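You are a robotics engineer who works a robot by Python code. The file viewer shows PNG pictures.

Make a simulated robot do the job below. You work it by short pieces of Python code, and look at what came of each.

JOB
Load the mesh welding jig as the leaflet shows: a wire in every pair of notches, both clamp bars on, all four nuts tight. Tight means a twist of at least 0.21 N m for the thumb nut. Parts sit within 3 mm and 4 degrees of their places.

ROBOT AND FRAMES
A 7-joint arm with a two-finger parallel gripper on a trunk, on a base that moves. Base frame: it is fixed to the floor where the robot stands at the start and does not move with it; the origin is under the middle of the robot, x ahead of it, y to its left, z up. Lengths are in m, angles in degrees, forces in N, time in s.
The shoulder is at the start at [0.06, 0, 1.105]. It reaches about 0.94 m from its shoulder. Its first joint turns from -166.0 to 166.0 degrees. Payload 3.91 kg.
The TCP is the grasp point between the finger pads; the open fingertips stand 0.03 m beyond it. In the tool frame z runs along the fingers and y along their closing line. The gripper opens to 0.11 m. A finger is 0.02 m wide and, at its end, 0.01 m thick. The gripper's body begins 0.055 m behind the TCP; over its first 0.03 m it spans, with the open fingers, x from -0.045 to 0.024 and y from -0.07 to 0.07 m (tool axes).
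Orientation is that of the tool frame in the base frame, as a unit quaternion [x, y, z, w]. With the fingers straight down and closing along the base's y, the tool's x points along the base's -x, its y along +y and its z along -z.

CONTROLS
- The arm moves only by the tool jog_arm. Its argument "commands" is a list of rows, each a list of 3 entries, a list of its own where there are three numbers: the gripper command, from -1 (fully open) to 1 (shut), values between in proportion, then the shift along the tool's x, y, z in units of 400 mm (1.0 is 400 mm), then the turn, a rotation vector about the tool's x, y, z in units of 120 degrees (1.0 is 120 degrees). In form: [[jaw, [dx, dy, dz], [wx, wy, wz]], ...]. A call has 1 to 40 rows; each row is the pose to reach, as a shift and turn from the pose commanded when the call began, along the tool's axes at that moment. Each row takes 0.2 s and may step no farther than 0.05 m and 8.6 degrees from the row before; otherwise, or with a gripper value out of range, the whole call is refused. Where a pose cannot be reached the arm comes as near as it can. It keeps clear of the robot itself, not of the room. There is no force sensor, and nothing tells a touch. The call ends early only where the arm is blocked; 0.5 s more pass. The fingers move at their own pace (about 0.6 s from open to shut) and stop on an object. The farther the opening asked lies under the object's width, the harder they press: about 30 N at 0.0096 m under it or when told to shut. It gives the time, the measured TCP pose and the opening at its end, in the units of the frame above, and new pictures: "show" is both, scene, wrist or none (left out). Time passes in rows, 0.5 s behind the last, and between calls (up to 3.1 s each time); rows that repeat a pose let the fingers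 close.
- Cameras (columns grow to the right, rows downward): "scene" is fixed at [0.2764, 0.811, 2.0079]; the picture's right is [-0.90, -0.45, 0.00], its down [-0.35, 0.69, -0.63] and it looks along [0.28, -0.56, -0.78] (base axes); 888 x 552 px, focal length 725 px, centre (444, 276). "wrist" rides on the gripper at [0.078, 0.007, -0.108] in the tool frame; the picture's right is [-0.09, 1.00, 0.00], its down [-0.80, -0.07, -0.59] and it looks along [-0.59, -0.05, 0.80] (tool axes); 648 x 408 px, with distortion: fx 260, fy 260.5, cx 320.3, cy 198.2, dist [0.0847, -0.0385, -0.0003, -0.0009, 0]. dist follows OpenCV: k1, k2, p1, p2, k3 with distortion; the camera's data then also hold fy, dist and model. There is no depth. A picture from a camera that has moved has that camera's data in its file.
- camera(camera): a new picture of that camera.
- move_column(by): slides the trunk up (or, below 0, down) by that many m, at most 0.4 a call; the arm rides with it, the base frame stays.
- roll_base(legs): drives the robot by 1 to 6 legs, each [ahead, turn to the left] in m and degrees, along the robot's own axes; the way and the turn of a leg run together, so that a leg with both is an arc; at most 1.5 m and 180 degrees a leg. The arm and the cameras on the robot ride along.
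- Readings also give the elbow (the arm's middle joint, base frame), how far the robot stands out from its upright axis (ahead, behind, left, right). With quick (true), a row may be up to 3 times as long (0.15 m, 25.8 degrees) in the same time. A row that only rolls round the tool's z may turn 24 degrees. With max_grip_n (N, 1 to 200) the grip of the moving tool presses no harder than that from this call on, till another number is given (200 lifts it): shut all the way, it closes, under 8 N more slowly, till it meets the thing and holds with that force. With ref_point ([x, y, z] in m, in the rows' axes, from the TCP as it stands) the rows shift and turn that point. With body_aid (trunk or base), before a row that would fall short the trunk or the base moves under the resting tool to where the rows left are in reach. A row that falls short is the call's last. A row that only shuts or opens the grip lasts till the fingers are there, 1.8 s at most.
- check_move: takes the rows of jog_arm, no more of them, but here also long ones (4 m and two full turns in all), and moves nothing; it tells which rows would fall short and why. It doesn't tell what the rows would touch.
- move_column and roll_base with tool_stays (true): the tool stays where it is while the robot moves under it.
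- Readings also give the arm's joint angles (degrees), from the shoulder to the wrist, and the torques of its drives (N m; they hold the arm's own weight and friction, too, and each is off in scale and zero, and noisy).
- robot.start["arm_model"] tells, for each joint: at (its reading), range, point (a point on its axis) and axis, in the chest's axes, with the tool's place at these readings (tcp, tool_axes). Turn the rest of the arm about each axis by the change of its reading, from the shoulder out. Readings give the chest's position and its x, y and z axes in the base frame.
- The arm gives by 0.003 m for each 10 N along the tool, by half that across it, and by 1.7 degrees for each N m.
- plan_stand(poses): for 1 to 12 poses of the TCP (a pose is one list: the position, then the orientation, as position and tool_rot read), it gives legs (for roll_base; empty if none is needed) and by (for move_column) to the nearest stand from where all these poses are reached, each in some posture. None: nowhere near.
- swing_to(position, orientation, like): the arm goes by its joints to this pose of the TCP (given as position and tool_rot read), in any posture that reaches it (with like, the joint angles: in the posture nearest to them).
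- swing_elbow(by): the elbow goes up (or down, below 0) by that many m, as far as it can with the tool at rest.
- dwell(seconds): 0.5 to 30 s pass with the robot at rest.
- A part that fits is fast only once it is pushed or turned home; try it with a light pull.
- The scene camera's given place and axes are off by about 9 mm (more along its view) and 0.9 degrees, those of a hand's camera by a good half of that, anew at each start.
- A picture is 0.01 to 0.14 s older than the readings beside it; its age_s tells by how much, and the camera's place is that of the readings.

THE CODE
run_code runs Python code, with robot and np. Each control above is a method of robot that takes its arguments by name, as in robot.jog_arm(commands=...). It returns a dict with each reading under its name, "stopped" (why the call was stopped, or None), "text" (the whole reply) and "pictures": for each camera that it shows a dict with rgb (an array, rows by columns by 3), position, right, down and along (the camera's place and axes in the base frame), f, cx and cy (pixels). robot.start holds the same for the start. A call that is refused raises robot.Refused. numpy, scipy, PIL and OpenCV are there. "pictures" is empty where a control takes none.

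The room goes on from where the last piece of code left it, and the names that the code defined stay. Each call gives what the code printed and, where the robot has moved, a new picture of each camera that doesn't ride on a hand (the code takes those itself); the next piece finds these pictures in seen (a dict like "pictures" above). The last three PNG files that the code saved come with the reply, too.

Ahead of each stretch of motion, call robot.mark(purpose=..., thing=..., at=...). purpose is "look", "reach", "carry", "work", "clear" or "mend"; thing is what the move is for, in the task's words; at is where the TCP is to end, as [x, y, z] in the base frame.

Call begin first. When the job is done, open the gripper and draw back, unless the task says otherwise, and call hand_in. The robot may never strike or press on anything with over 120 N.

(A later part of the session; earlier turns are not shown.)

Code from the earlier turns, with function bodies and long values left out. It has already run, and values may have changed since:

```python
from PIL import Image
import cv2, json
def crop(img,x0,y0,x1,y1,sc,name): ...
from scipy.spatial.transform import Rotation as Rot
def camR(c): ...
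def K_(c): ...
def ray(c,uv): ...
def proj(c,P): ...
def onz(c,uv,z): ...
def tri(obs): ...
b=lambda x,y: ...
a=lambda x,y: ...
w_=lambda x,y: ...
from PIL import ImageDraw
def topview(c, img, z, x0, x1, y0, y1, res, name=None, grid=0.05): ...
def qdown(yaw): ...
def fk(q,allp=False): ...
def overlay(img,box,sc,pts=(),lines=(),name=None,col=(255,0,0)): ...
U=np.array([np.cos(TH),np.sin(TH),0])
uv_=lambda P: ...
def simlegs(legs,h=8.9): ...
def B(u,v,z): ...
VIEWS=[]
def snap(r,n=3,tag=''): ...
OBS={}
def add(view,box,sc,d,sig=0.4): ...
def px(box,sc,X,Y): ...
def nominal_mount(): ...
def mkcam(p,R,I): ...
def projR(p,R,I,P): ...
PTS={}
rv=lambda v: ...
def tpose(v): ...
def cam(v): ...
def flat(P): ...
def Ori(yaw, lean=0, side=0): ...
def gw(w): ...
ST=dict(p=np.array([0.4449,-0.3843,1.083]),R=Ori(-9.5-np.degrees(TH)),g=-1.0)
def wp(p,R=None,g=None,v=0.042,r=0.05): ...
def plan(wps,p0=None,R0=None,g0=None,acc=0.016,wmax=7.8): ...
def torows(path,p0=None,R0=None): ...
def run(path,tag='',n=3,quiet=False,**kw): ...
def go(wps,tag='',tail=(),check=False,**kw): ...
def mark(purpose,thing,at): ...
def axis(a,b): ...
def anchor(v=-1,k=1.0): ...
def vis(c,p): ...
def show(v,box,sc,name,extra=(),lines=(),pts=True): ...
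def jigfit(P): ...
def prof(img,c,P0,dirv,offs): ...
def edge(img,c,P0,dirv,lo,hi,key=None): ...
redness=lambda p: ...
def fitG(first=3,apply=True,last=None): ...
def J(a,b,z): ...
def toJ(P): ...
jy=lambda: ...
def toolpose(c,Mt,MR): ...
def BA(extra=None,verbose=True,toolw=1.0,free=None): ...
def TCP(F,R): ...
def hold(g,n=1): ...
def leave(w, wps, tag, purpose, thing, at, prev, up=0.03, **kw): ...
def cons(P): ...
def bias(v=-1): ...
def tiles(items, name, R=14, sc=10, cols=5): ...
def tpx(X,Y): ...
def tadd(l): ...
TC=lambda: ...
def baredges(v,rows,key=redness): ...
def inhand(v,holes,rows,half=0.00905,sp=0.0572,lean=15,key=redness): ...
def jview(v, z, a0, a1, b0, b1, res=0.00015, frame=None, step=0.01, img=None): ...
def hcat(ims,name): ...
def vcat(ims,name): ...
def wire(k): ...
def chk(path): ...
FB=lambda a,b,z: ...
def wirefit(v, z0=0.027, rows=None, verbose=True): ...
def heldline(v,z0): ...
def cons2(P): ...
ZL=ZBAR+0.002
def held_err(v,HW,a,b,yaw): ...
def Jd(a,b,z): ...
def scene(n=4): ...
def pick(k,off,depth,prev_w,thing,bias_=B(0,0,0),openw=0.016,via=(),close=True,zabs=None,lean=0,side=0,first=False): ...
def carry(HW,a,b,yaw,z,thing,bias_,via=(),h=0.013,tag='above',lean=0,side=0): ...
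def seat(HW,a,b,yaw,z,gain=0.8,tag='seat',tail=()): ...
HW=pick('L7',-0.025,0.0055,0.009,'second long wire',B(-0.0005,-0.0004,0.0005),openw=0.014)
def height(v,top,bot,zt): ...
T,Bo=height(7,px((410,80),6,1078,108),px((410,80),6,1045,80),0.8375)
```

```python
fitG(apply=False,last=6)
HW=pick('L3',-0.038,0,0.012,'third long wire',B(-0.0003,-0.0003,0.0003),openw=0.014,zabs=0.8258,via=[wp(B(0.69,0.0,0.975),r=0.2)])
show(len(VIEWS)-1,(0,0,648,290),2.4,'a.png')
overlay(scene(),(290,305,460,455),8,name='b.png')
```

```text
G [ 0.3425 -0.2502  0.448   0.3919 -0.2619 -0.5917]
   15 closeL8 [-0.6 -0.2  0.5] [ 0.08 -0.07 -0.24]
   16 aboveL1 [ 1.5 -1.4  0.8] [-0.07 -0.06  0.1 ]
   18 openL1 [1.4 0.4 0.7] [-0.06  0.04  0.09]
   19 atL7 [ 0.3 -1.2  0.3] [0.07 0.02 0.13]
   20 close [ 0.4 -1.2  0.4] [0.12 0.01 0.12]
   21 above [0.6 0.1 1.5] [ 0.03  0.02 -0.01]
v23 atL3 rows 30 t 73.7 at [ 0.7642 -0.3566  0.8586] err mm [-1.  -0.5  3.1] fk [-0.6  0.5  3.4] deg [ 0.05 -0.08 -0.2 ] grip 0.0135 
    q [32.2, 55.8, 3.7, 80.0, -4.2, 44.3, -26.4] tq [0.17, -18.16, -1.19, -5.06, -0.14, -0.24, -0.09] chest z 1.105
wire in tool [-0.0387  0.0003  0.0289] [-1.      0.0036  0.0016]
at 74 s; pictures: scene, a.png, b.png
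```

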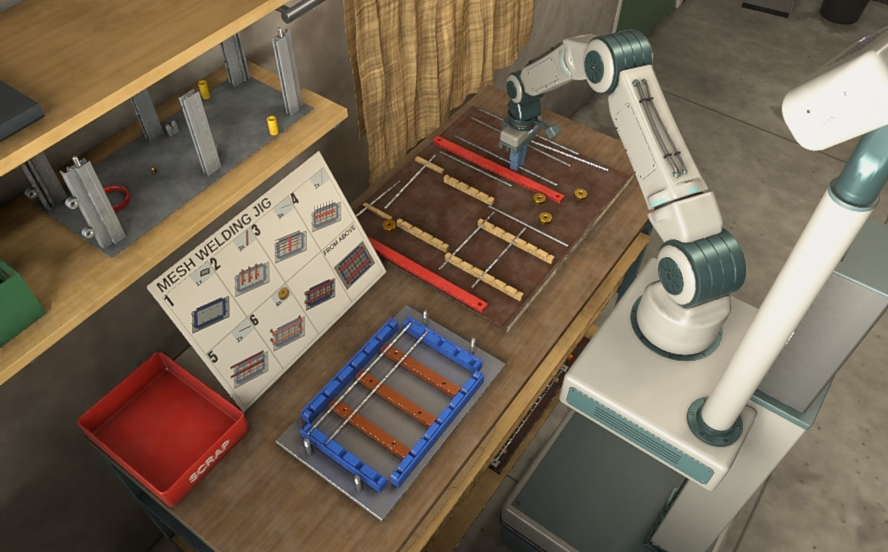

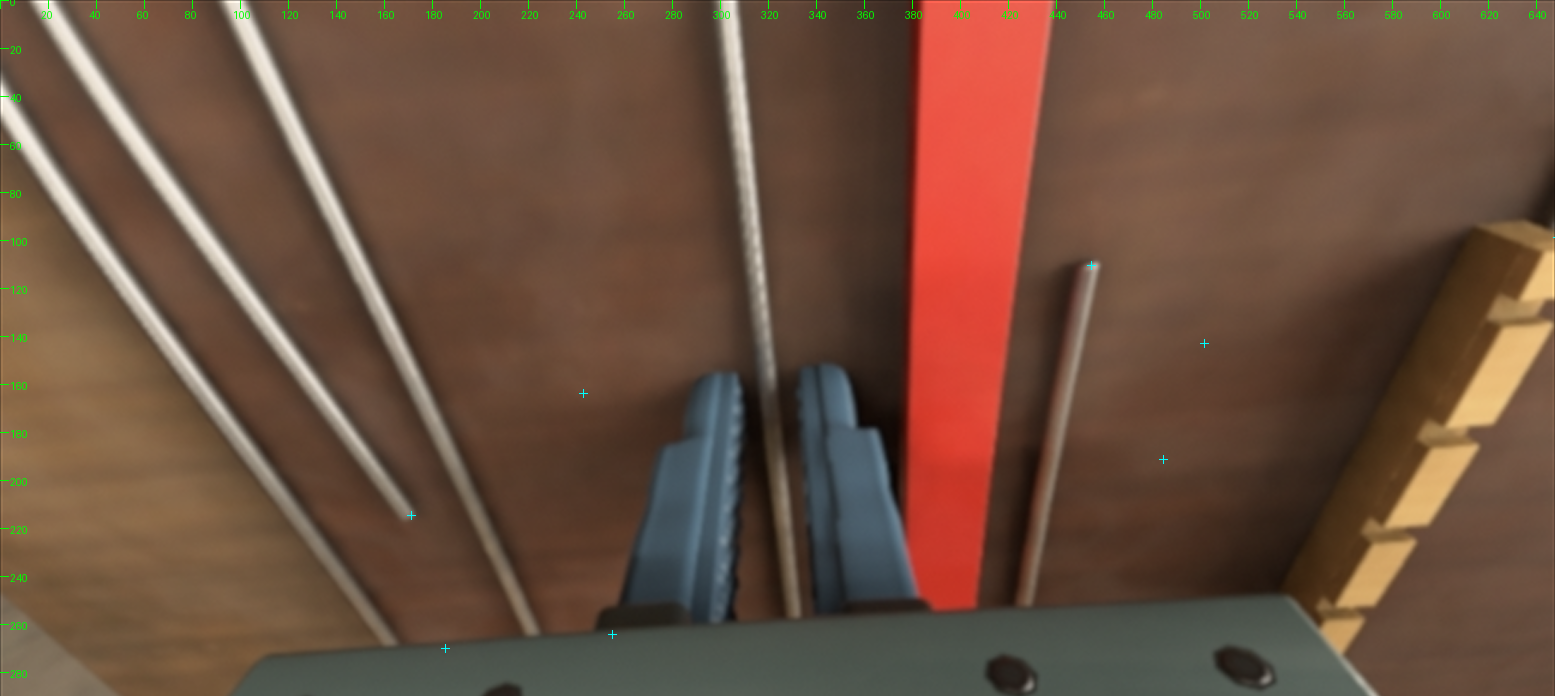

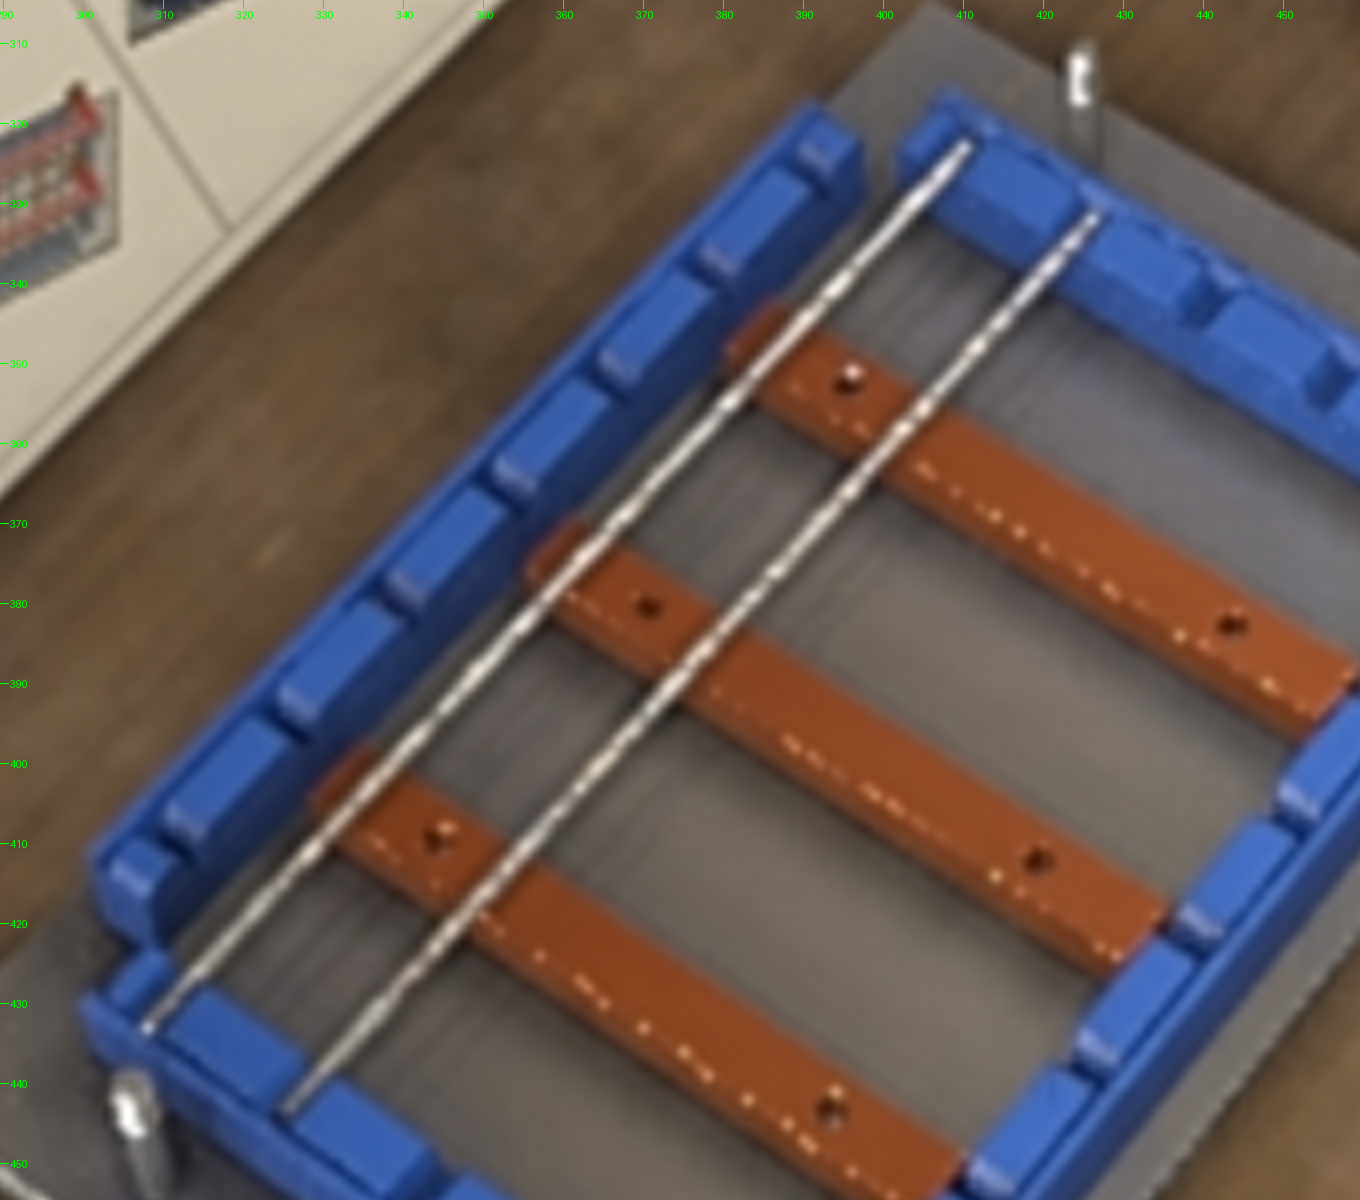

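```python
VIEWS[23]['contact']=True
r=run(hold(1.0),'close'); VIEWS[-1]['contact']=True
HW=np.array([-0.0387,0,0.0285])
def carry(HW,a,b,yaw,z,thing,bias_,via=(),h=0.013,tag='above',lean=0,side=0,slow=True):
    g=ST['p'].copy(); R2=Ori(yaw+jy(),lean,side); t=J(a,b,z)-R2@HW-bias_
    mark('carry',thing,t)
    return go([wp(g+[0,0,0.012],v=0.008,r=0.005),wp(g+[0,0,0.10],r=0.06)]+list(via)+[wp(t+[0,0,0.10],R2,r=0.06),wp(t+[0,0,h+0.017],r=0.01),wp(t+[0,0,h],v=0.012)],tag,check=True)
if r['grip_width']>0.001:
    carry(HW,0,0,90,ZL,'third long wire',B(0.0007,-0.0003,0.001))
    p,R=tpose(len(VIEWS)-1); cw=p+R@HW
    overlay(scene(),(295,305,475,475),7,pts=[proj(cam('S'),cw+s*0.1495*R[:,0]) for s in (-1,1)],name='b.png')
```

```text
v24 close rows 1 t 74.3 at [ 0.7642 -0.3568  0.8586] err mm [-0.9 -0.8  3.1] fk [-0.9 -0.3  3. ] deg [-0.   -0.1  -0.17] grip 0.0027 
    q [32.2, 55.8, 3.6, 80.0, -4.2, 44.3, -26.4] tq [0.68, -19.0, -0.9, -5.26, -0.11, 0.1, -0.15] chest z 1.1048
v25 above rows 27 t 80.0 at [0.6037 0.2919 0.8883] err mm [-0.1 -1.1  0. ] fk [-1.  -0.4 -0.3] deg [ 0.2   0.19 -0.28] grip 0.0027 
    q [-24.8, 43.5, 24.9, 106.9, -29.0, 35.9, -22.5] tq [0.36, -18.63, 1.09, -4.8, -0.23, 0.05, -0.09] chest z 1.1045
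at 80 s; pictures: scene, b.png
```

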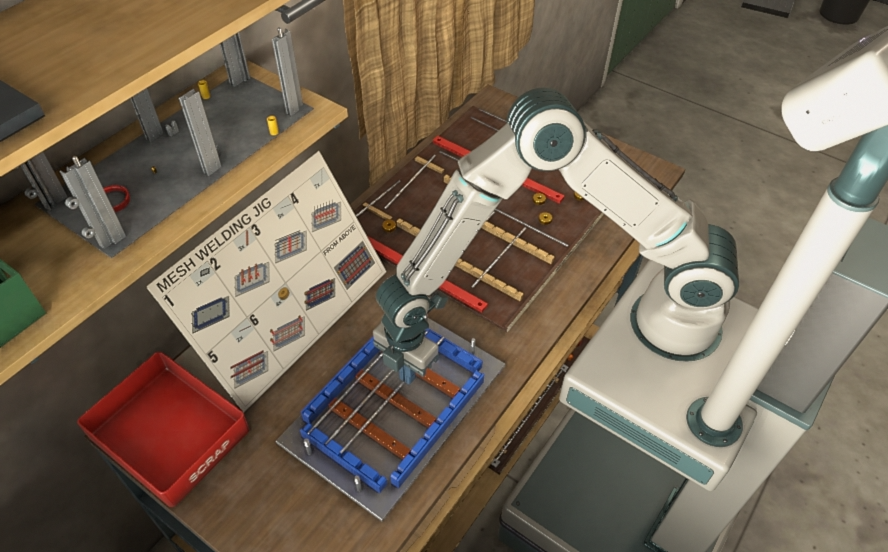

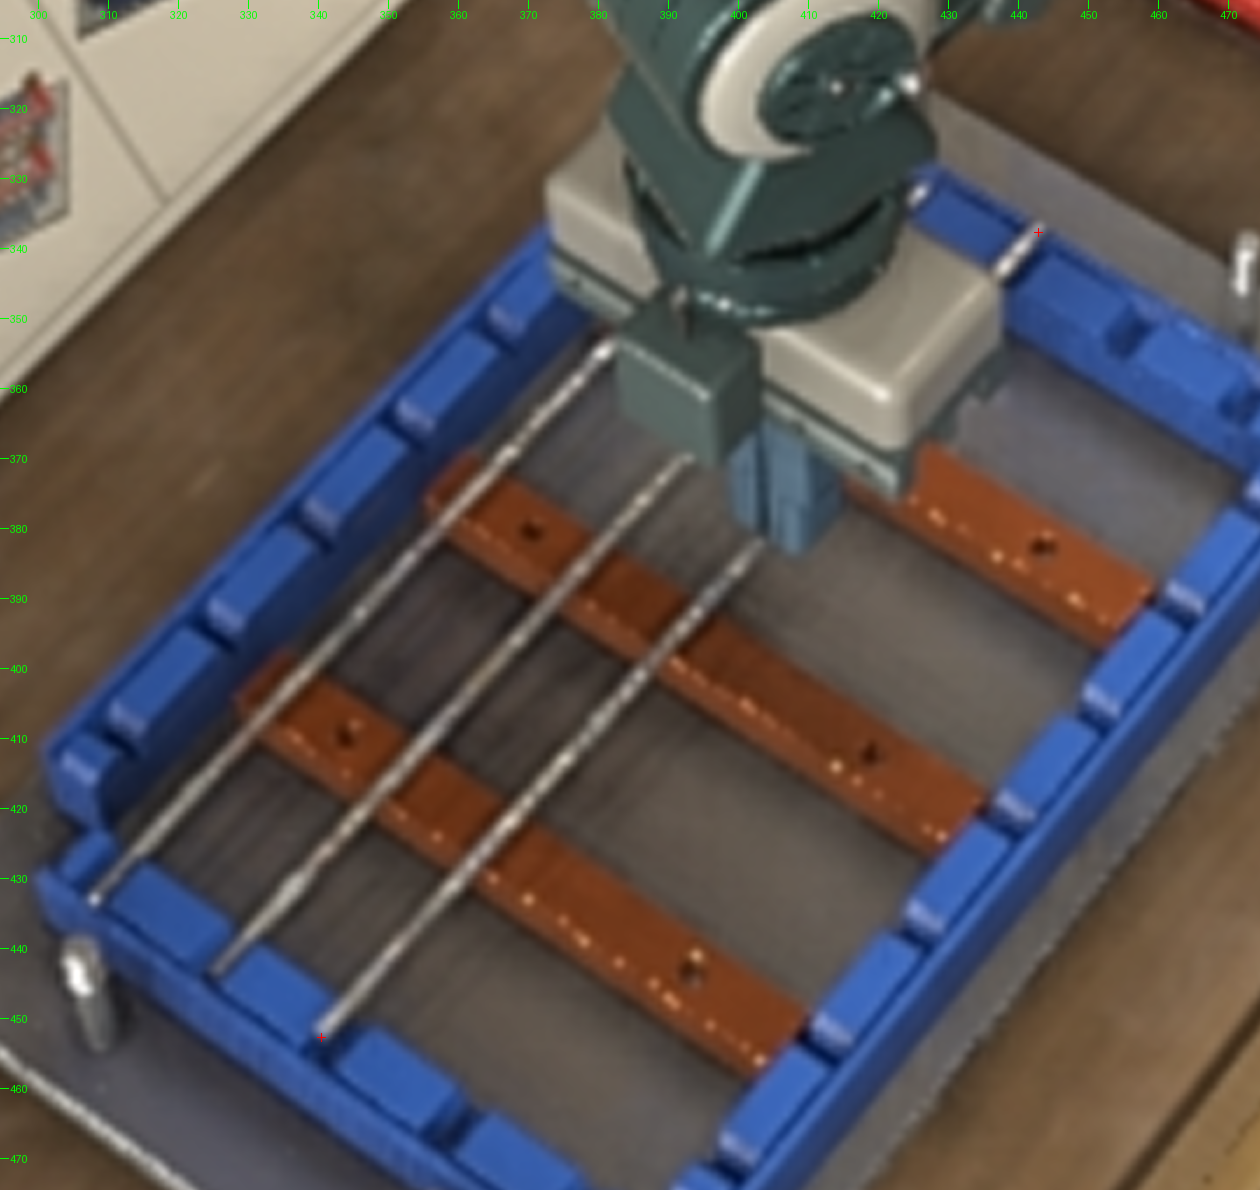

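```python
r=seat(HW,0,0,90,ZL+0.0008,gain=0.7)
HW=pick('L2',-0.038,0,0.012,'fourth long wire',B(-0.0007,-0.0002,0.0003),openw=0.013,zabs=0.8272,via=[wp(B(0.68,-0.03,0.975),r=0.2)])
VIEWS[-1]['contact']=True
show(len(VIEWS)-1,(0,0,648,290),2.4,'a.png')
overlay(scene(),(295,305,475,475),7,name='b.png')
```

```text
held at [-0.0007 -0.0007  0.86  ] yaw err -0.28
v26 seat rows 3 t 81.1 at [0.6052 0.2937 0.878 ] err mm [0.9 0.3 1. ] fk [-0.3  0.5  0.9] deg [ 0.14 -0.04 -0.12] grip 0.0027 
    q [-25.6, 44.7, 24.0, 106.5, -29.8, 35.0, -22.1] tq [1.37, -17.32, 0.69, -4.08, -0.29, 0.45, -0.15] chest z 1.1045
now at [0.0007 0.0011 0.8496]
v27 atL2 rows 31 t 87.8 at [ 0.7732 -0.435   0.8588] err mm [-0.4 -0.4  1.9] fk [-0.4  0.2  1.2] deg [ 0.09 -0.16 -0.02] grip 0.0134 
    q [37.7, 62.9, 4.3, 64.3, -4.6, 53.0, -32.0] tq [0.47, -20.44, -1.67, -5.87, -0.29, -0.02, -0.12] chest z 1.1039
wire in tool [-0.0376  0.0001  0.0292] [-1.      0.0004  0.0029]
at 88 s; pictures: scene, a.png, b.png
```

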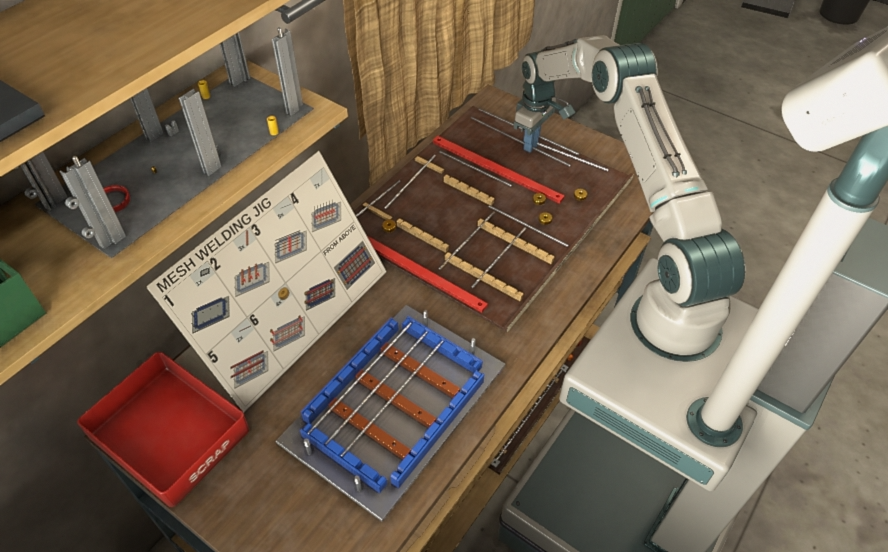

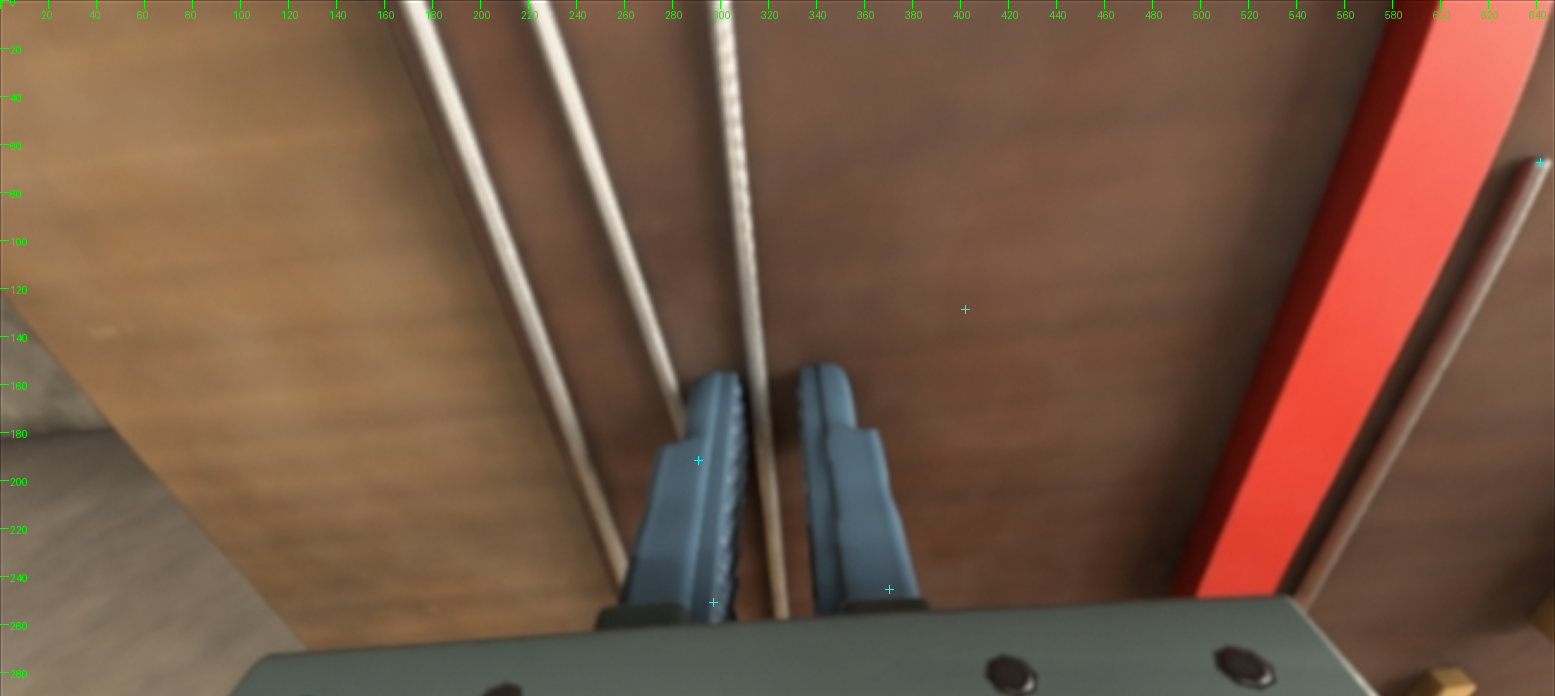

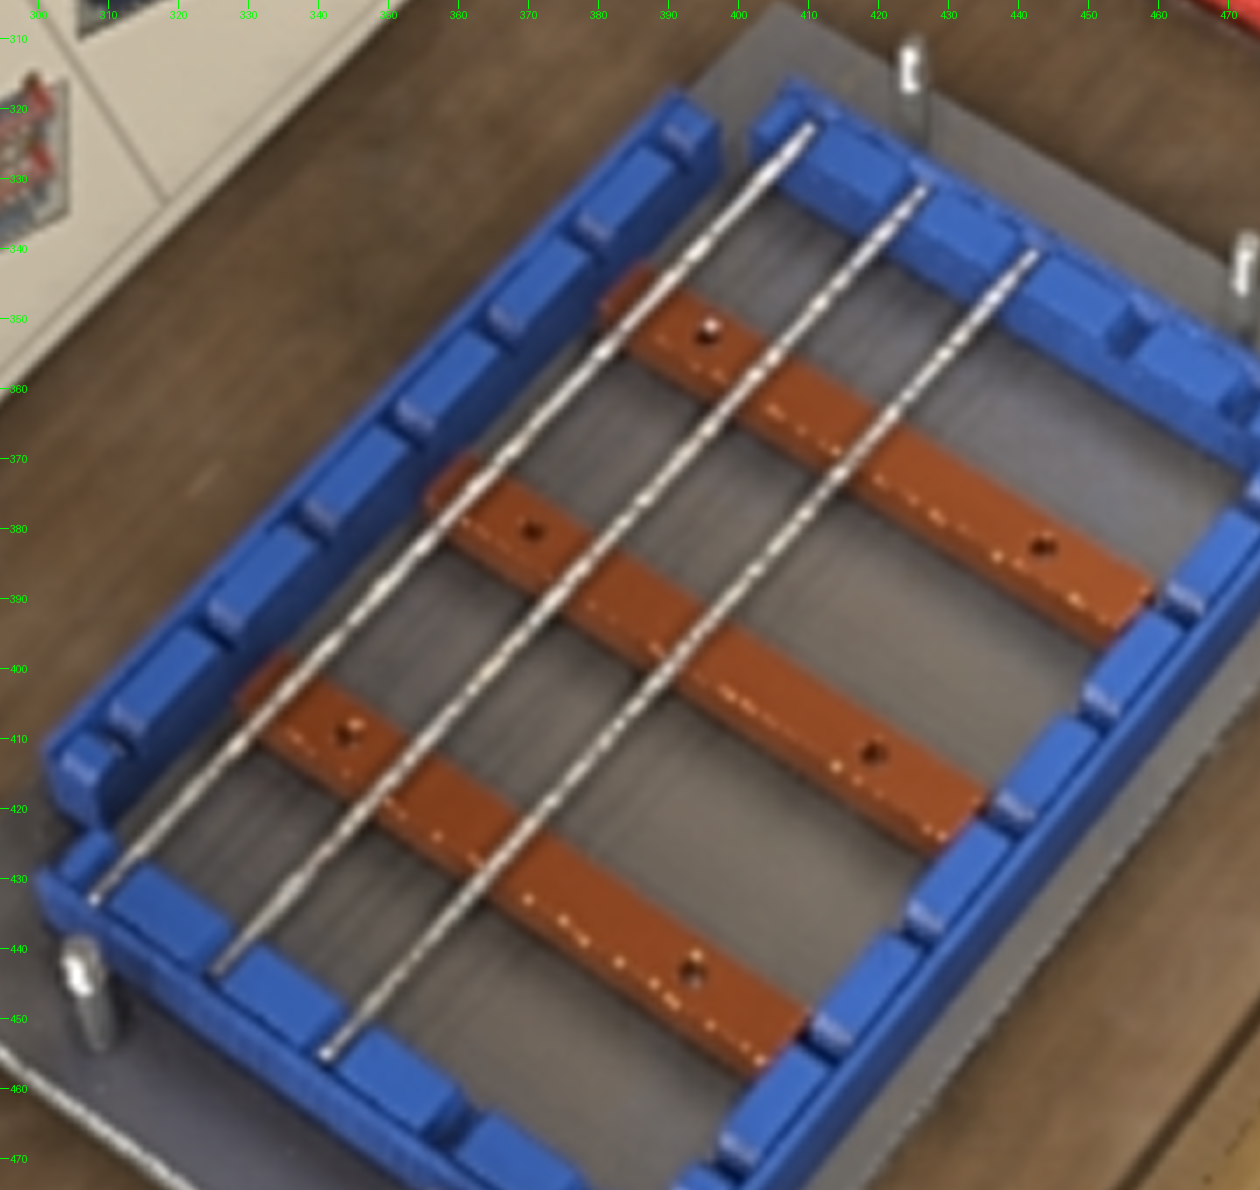

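```python
def heldpic(HW,half,name='b.png',box=(295,305,495,495),sc=6.5):
    p,R=tpose(len(VIEWS)-1); cw=p+R@HW
    overlay(scene(),box,sc,pts=[proj(cam('S'),cw+s*half*R[:,0]) for s in (-1,1)],name=name)
r=run(hold(1.0),'close'); VIEWS[-1]['contact']=True
HW=np.array([HW[0],0,0.0285])
if r['grip_width']>0.001:
    carry(HW,-0.0382,0,90,ZL,'fourth long wire',B(0.0003,-0.0003,0.0005))
    heldpic(HW,0.1495)
```

```text
v28 close rows 1 t 88.4 at [ 0.7733 -0.4356  0.8589] err mm [-0.3 -1.   2. ] fk [-0.1 -1.4  2.7] deg [-0.03 -0.15 -0.12] grip 0.0025 
    q [37.7, 62.8, 4.2, 64.2, -4.6, 53.0, -31.9] tq [0.7, -20.42, -0.83, -5.43, -0.17, 0.05, -0.19] chest z 1.1038
v29 above rows 29 t 94.6 at [0.5644 0.2933 0.8886] err mm [-1.6 -1.  -0.2] fk [-1.8 -0.3 -0.7] deg [-0.15 -0.05  0.21] grip 0.0025 
    q [-27.4, 41.1, 25.2, 112.3, -30.9, 33.3, -17.0] tq [0.66, -17.67, 1.5, -4.54, -0.18, 0.02, -0.04] chest z 1.1042
at 95 s; pictures: scene, b.png
```

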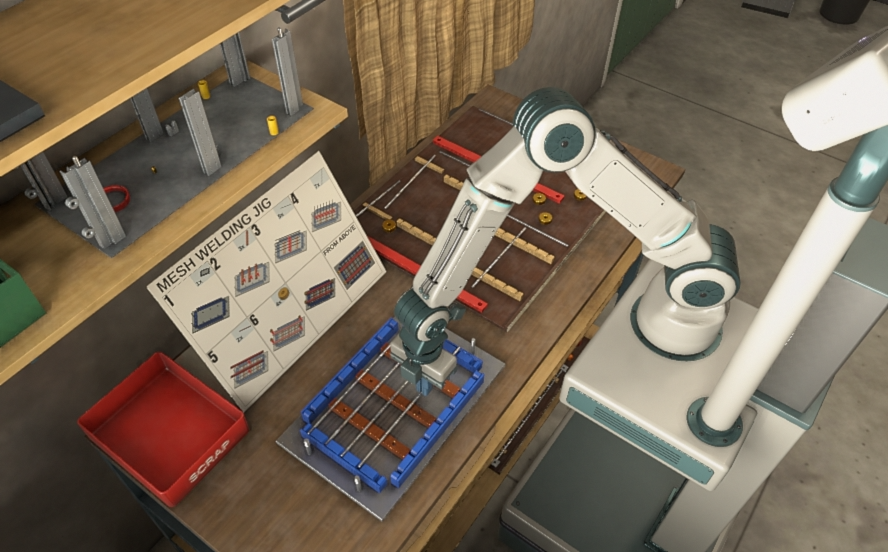

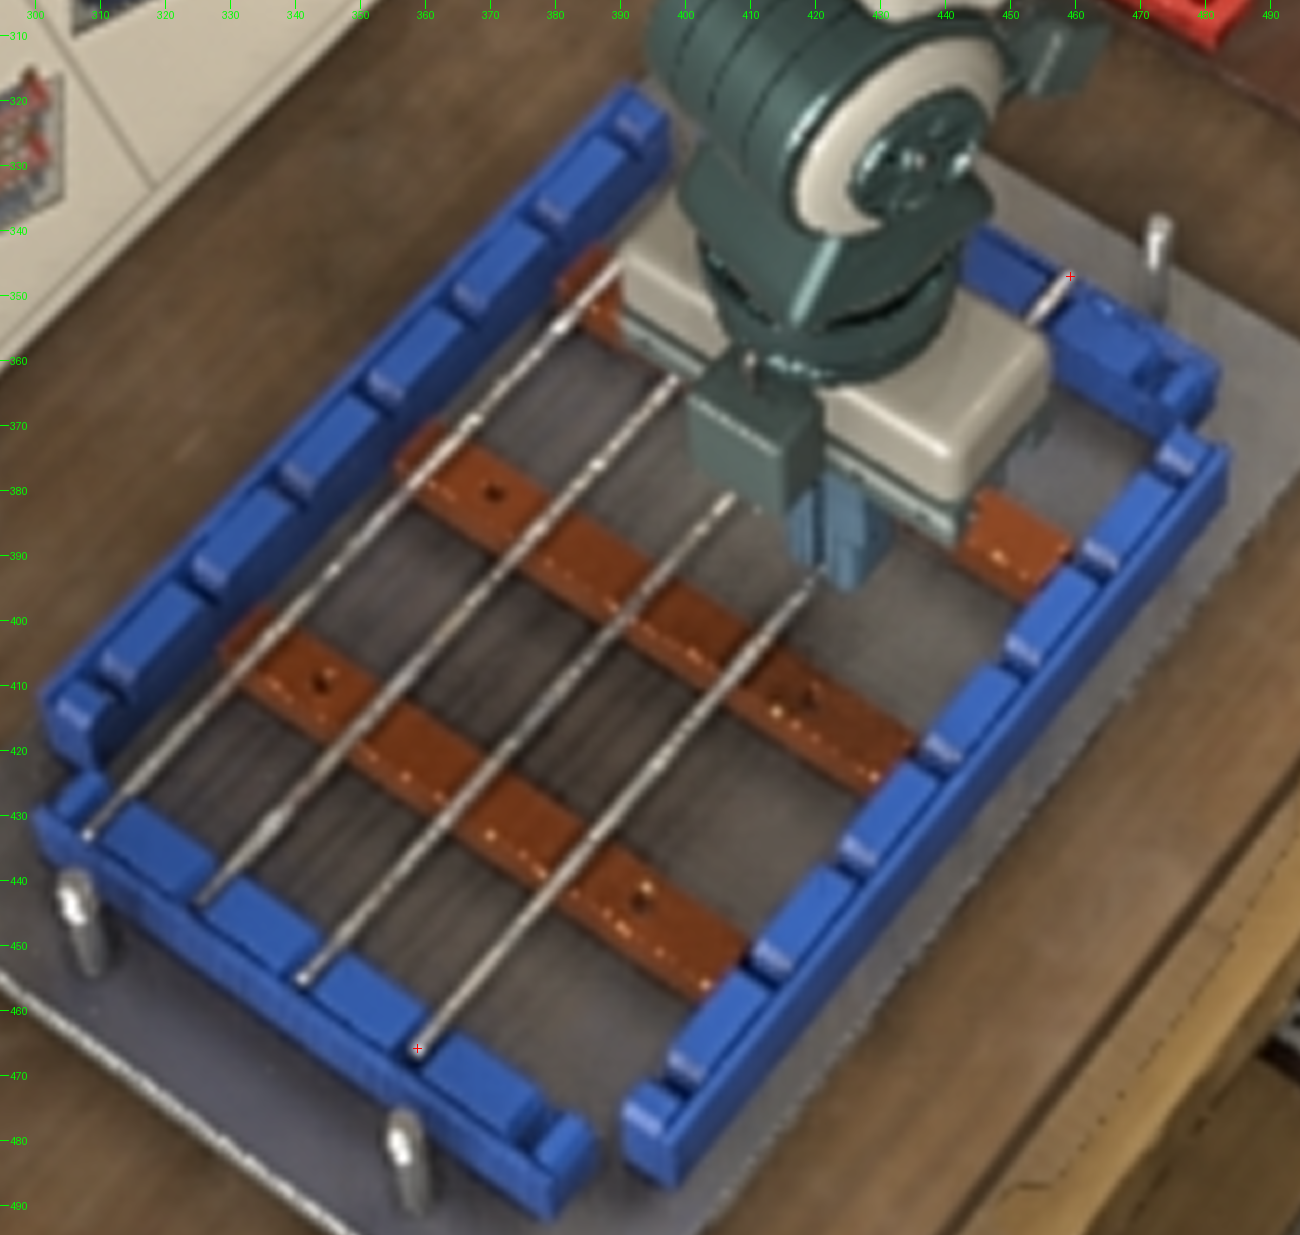

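```python
def seat(HW,a,b,yaw,z,ga=0.7,gb=0.3,tag='seat',tail=()):
    v=len(VIEWS)-1; p,R=tpose(v); c=toJ(p+R@HW); d=uv_(-R[:,0]); ey=np.degrees(np.arctan2(d[1],d[0]))-jy()-yaw
    print('held at',c,'yaw err',round(ey,2))
    t=ST['p']+Jd(ga*(a-c[0]),gb*(b-c[1]),z-c[2]); R=Rot.from_euler('z',-ey*0.4,degrees=True).as_matrix()@ST['R']
    r=go([wp(t+[0,0,(c[2]-z)-0.002],R,v=0.005,r=0.001),wp(t,v=0.006)],tag,tail=tail); VIEWS[-1]['contact']=True
    p,R=tpose(len(VIEWS)-1); print('now at',toJ(p+R@HW))
    return r
r=seat(HW,-0.0382,0,90,ZL+0.0008)
def wireline(v,k,s0,s1,w=0.008):
    c,d,y=wire(k); n=np.cross([0,0,1],d); n/=np.linalg.norm(n)
    Sg,O=np.meshgrid(np.arange(s0,s1,0.00015),np.arange(w,-w,-0.00015))
    P=c+Sg.reshape(-1,1)*d+O.reshape(-1,1)*n; cc=cam(v); uv=proj(cc,P).astype(np.float32)
    img=VIEWS[v]['rgb'] if v!='S' else scene()
    o=Image.fromarray(cv2.remap(img,uv[:,0].reshape(Sg.shape),uv[:,1].reshape(Sg.shape),cv2.INTER_CUBIC)); dr=ImageDraw.Draw(o)
    for x in range(0,o.width,20): dr.line([(x,o.height/2),(x+4,o.height/2)],fill=(0,255,0))
    dr.text((3,3),'%s %s'%(v,k),fill=(0,255,0)); return o
vcat([wireline(27,'L1',-0.12,0.05),wireline(23,'L1',-0.12,0.05),wireline(28,'S2',0,0.12),wireline(23,'S2',0,0.12),wireline(23,'S5',-0.12,0.03),wireline('S','S2',-0.12,0.12)],'a.png')
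```

```text
held at [-0.0402 -0.0008  0.86  ] yaw err 0.21
v30 seat rows 3 t 95.5 at [0.566  0.2947 0.8791] err mm [-1.4  0.2  1.7] fk [-2.   0.1  1. ] deg [-0.21  0.07  0.17] grip 0.0025 
    q [-27.9, 42.5, 24.5, 111.7, -31.4, 32.7, -16.6] tq [1.66, -15.89, 0.16, -5.06, -0.48, -0.06, -0.18] chest z 1.1043
now at [-0.0386  0.0006  0.8505]
at 95 s; pictures: scene, a.png
```

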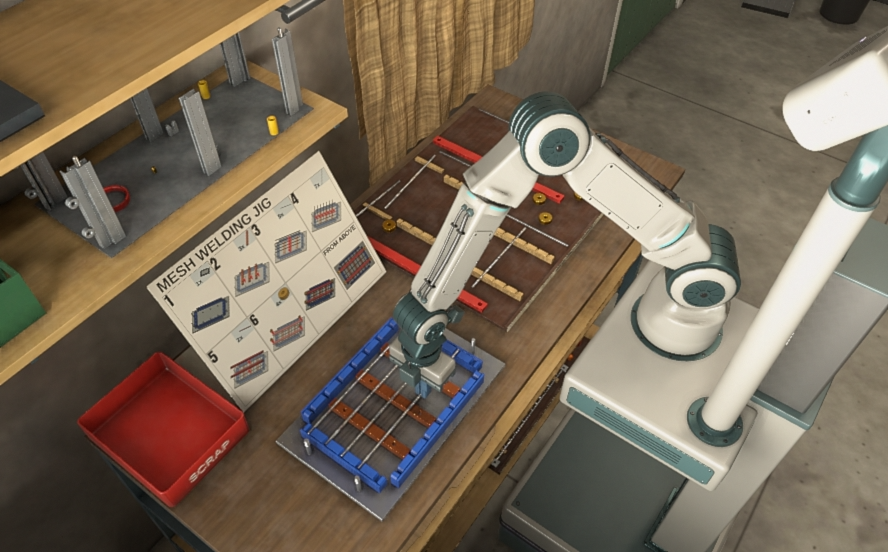

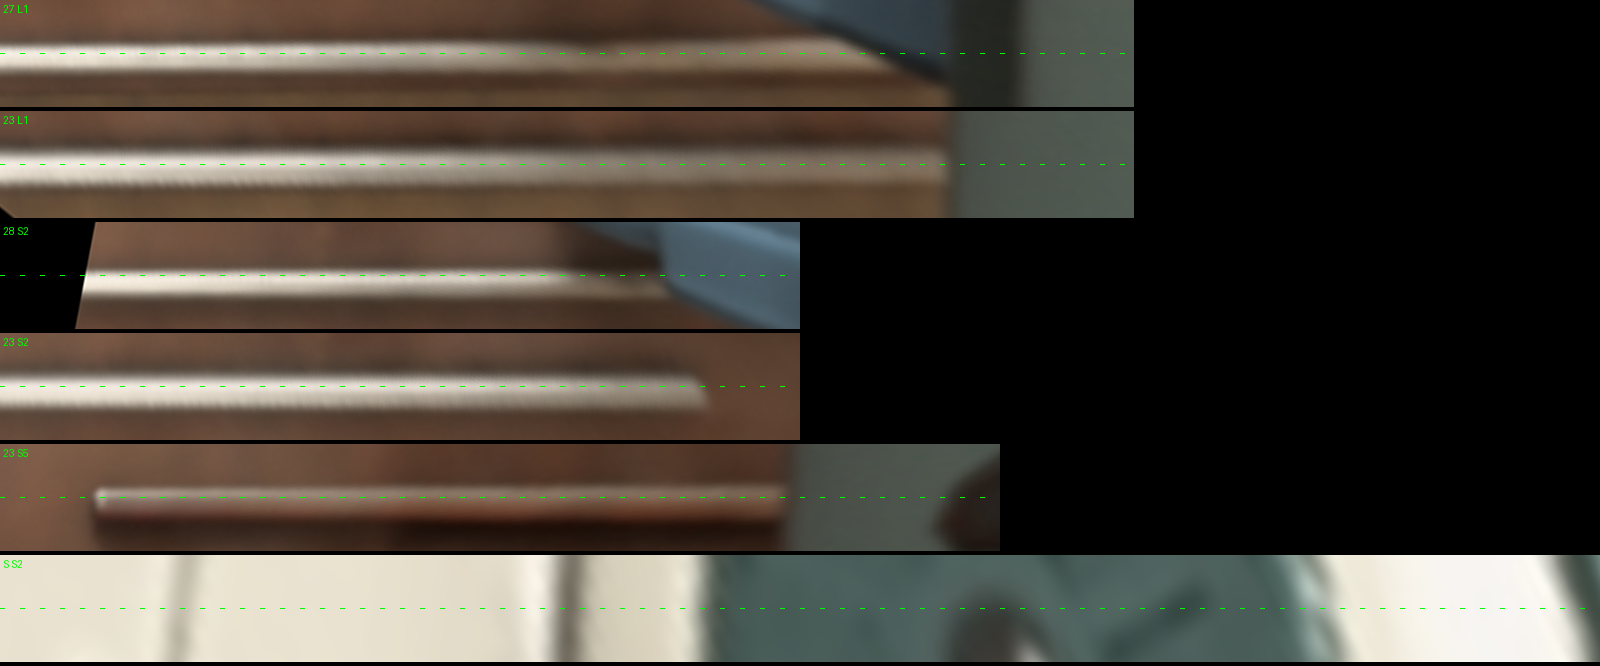

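```python
HW=pick('L1',-0.038,0,0.012,'fifth long wire',B(-0.0004,-0.0008,0.0003),openw=0.0105,zabs=0.8278,via=[wp(B(0.66,-0.05,0.975),r=0.2)]) if False else None
# opening changes under 3 mm go by way of a wider one, so release to 0.014 and narrow to 0.0105 on the way
HW=pick('L1',-0.038,0,0.014,'fifth long wire',B(-0.0004,-0.0008,0.0003),openw=0.0105,zabs=0.8278,via=[wp(B(0.66,-0.05,0.975),r=0.2)])
VIEWS[-1]['contact']=True
show(len(VIEWS)-1,(0,0,648,290),2.4,'a.png',pts=False)
overlay(scene(),(295,305,495,495),6.5,name='b.png')
```

```text
v31 atL1 rows 31 t 102.1 at [ 0.7775 -0.4845  0.8589] err mm [ 0.6 -1.6  1.4] fk [-0.4 -1.8  0.5] deg [-0.07 -0.05  0.09] grip 0.0103 
    q [40.6, 69.0, 4.8, 51.1, -5.2, 60.0, -36.2] tq [0.66, -24.36, -0.88, -7.44, -0.15, -0.05, -0.14] chest z 1.1039
wire in tool [-0.0369  0.0008  0.0292] [-1.     -0.0016  0.0004]
at 102 s; pictures: scene, a.png, b.png
```

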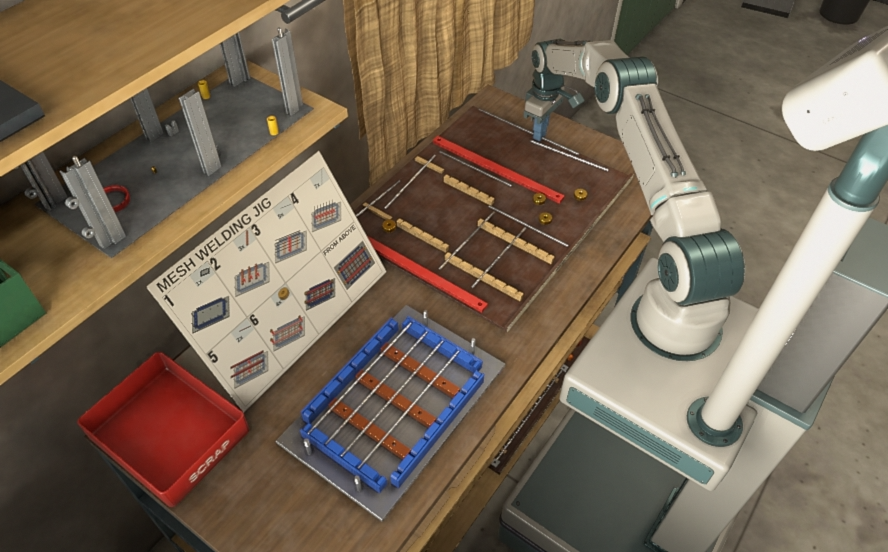

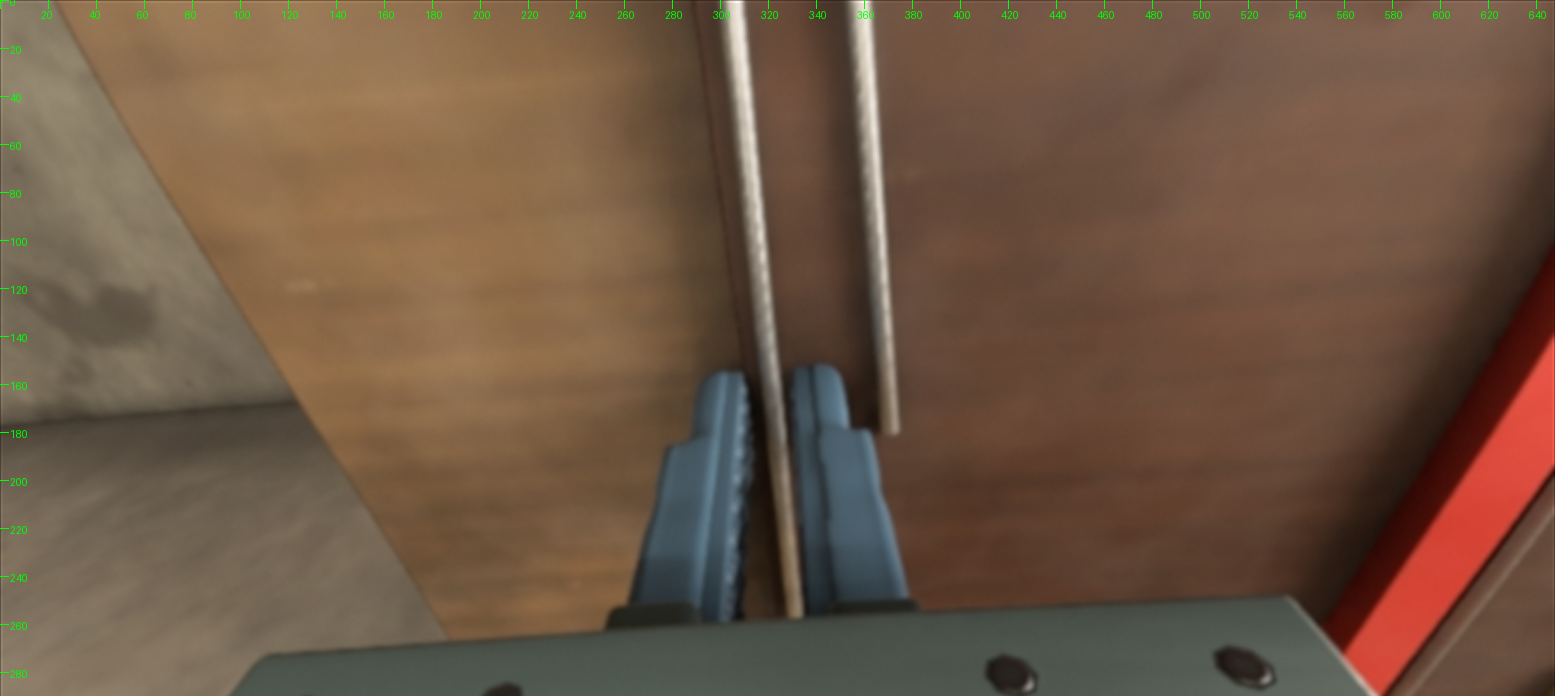

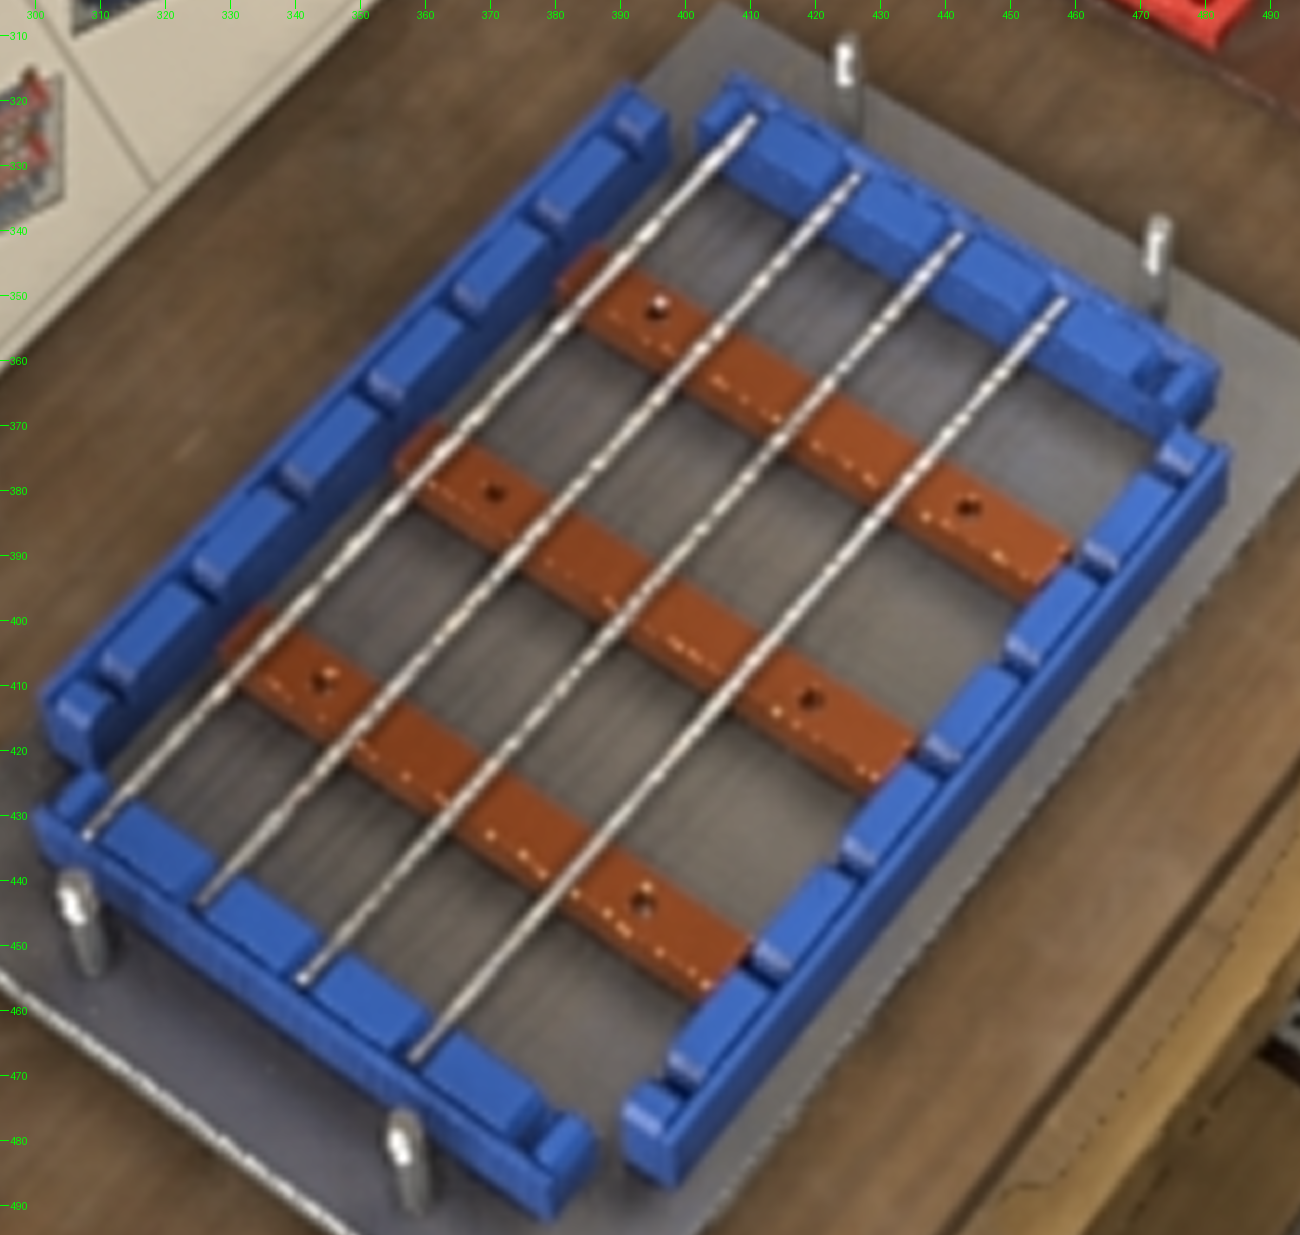

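```python
r=run(hold(1.0),'close'); VIEWS[-1]['contact']=True
HW=np.array([HW[0]-0.0003,0,0.0285])
if r['grip_width']>0.001:
    carry(HW,-0.0764,0,90,ZL,'fifth long wire',B(-0.0008,0.0,0.0003))
    heldpic(HW,0.1495)
    show(len(VIEWS)-1,(0,0,648,290),2.4,'a.png',pts=False)
```

```text
v32 close rows 1 t 102.7 at [ 0.7776 -0.4845  0.8587] err mm [ 0.8 -1.6  1.2] fk [-0.2 -1.5  0.3] deg [-0.05 -0.11  0.08] grip 0.0025 
    q [40.6, 69.0, 4.8, 51.1, -5.1, 60.0, -36.2] tq [0.73, -24.64, -0.74, -7.46, -0.23, 0.19, -0.07] chest z 1.1038
v33 above rows 30 t 109.1 at [0.5282 0.2941 0.8903] err mm [-0.8 -0.5  1.3] fk [-1.6 -0.8  0.4] deg [ 0.11  0.02 -0.08] grip 0.0025 
    q [-29.3, 38.9, 26.3, 117.3, -32.7, 30.9, -11.1] tq [0.09, -15.93, 1.16, -3.93, -0.17, 0.05, -0.11] chest z 1.1037
at 109 s; pictures: scene, b.png, a.png
```

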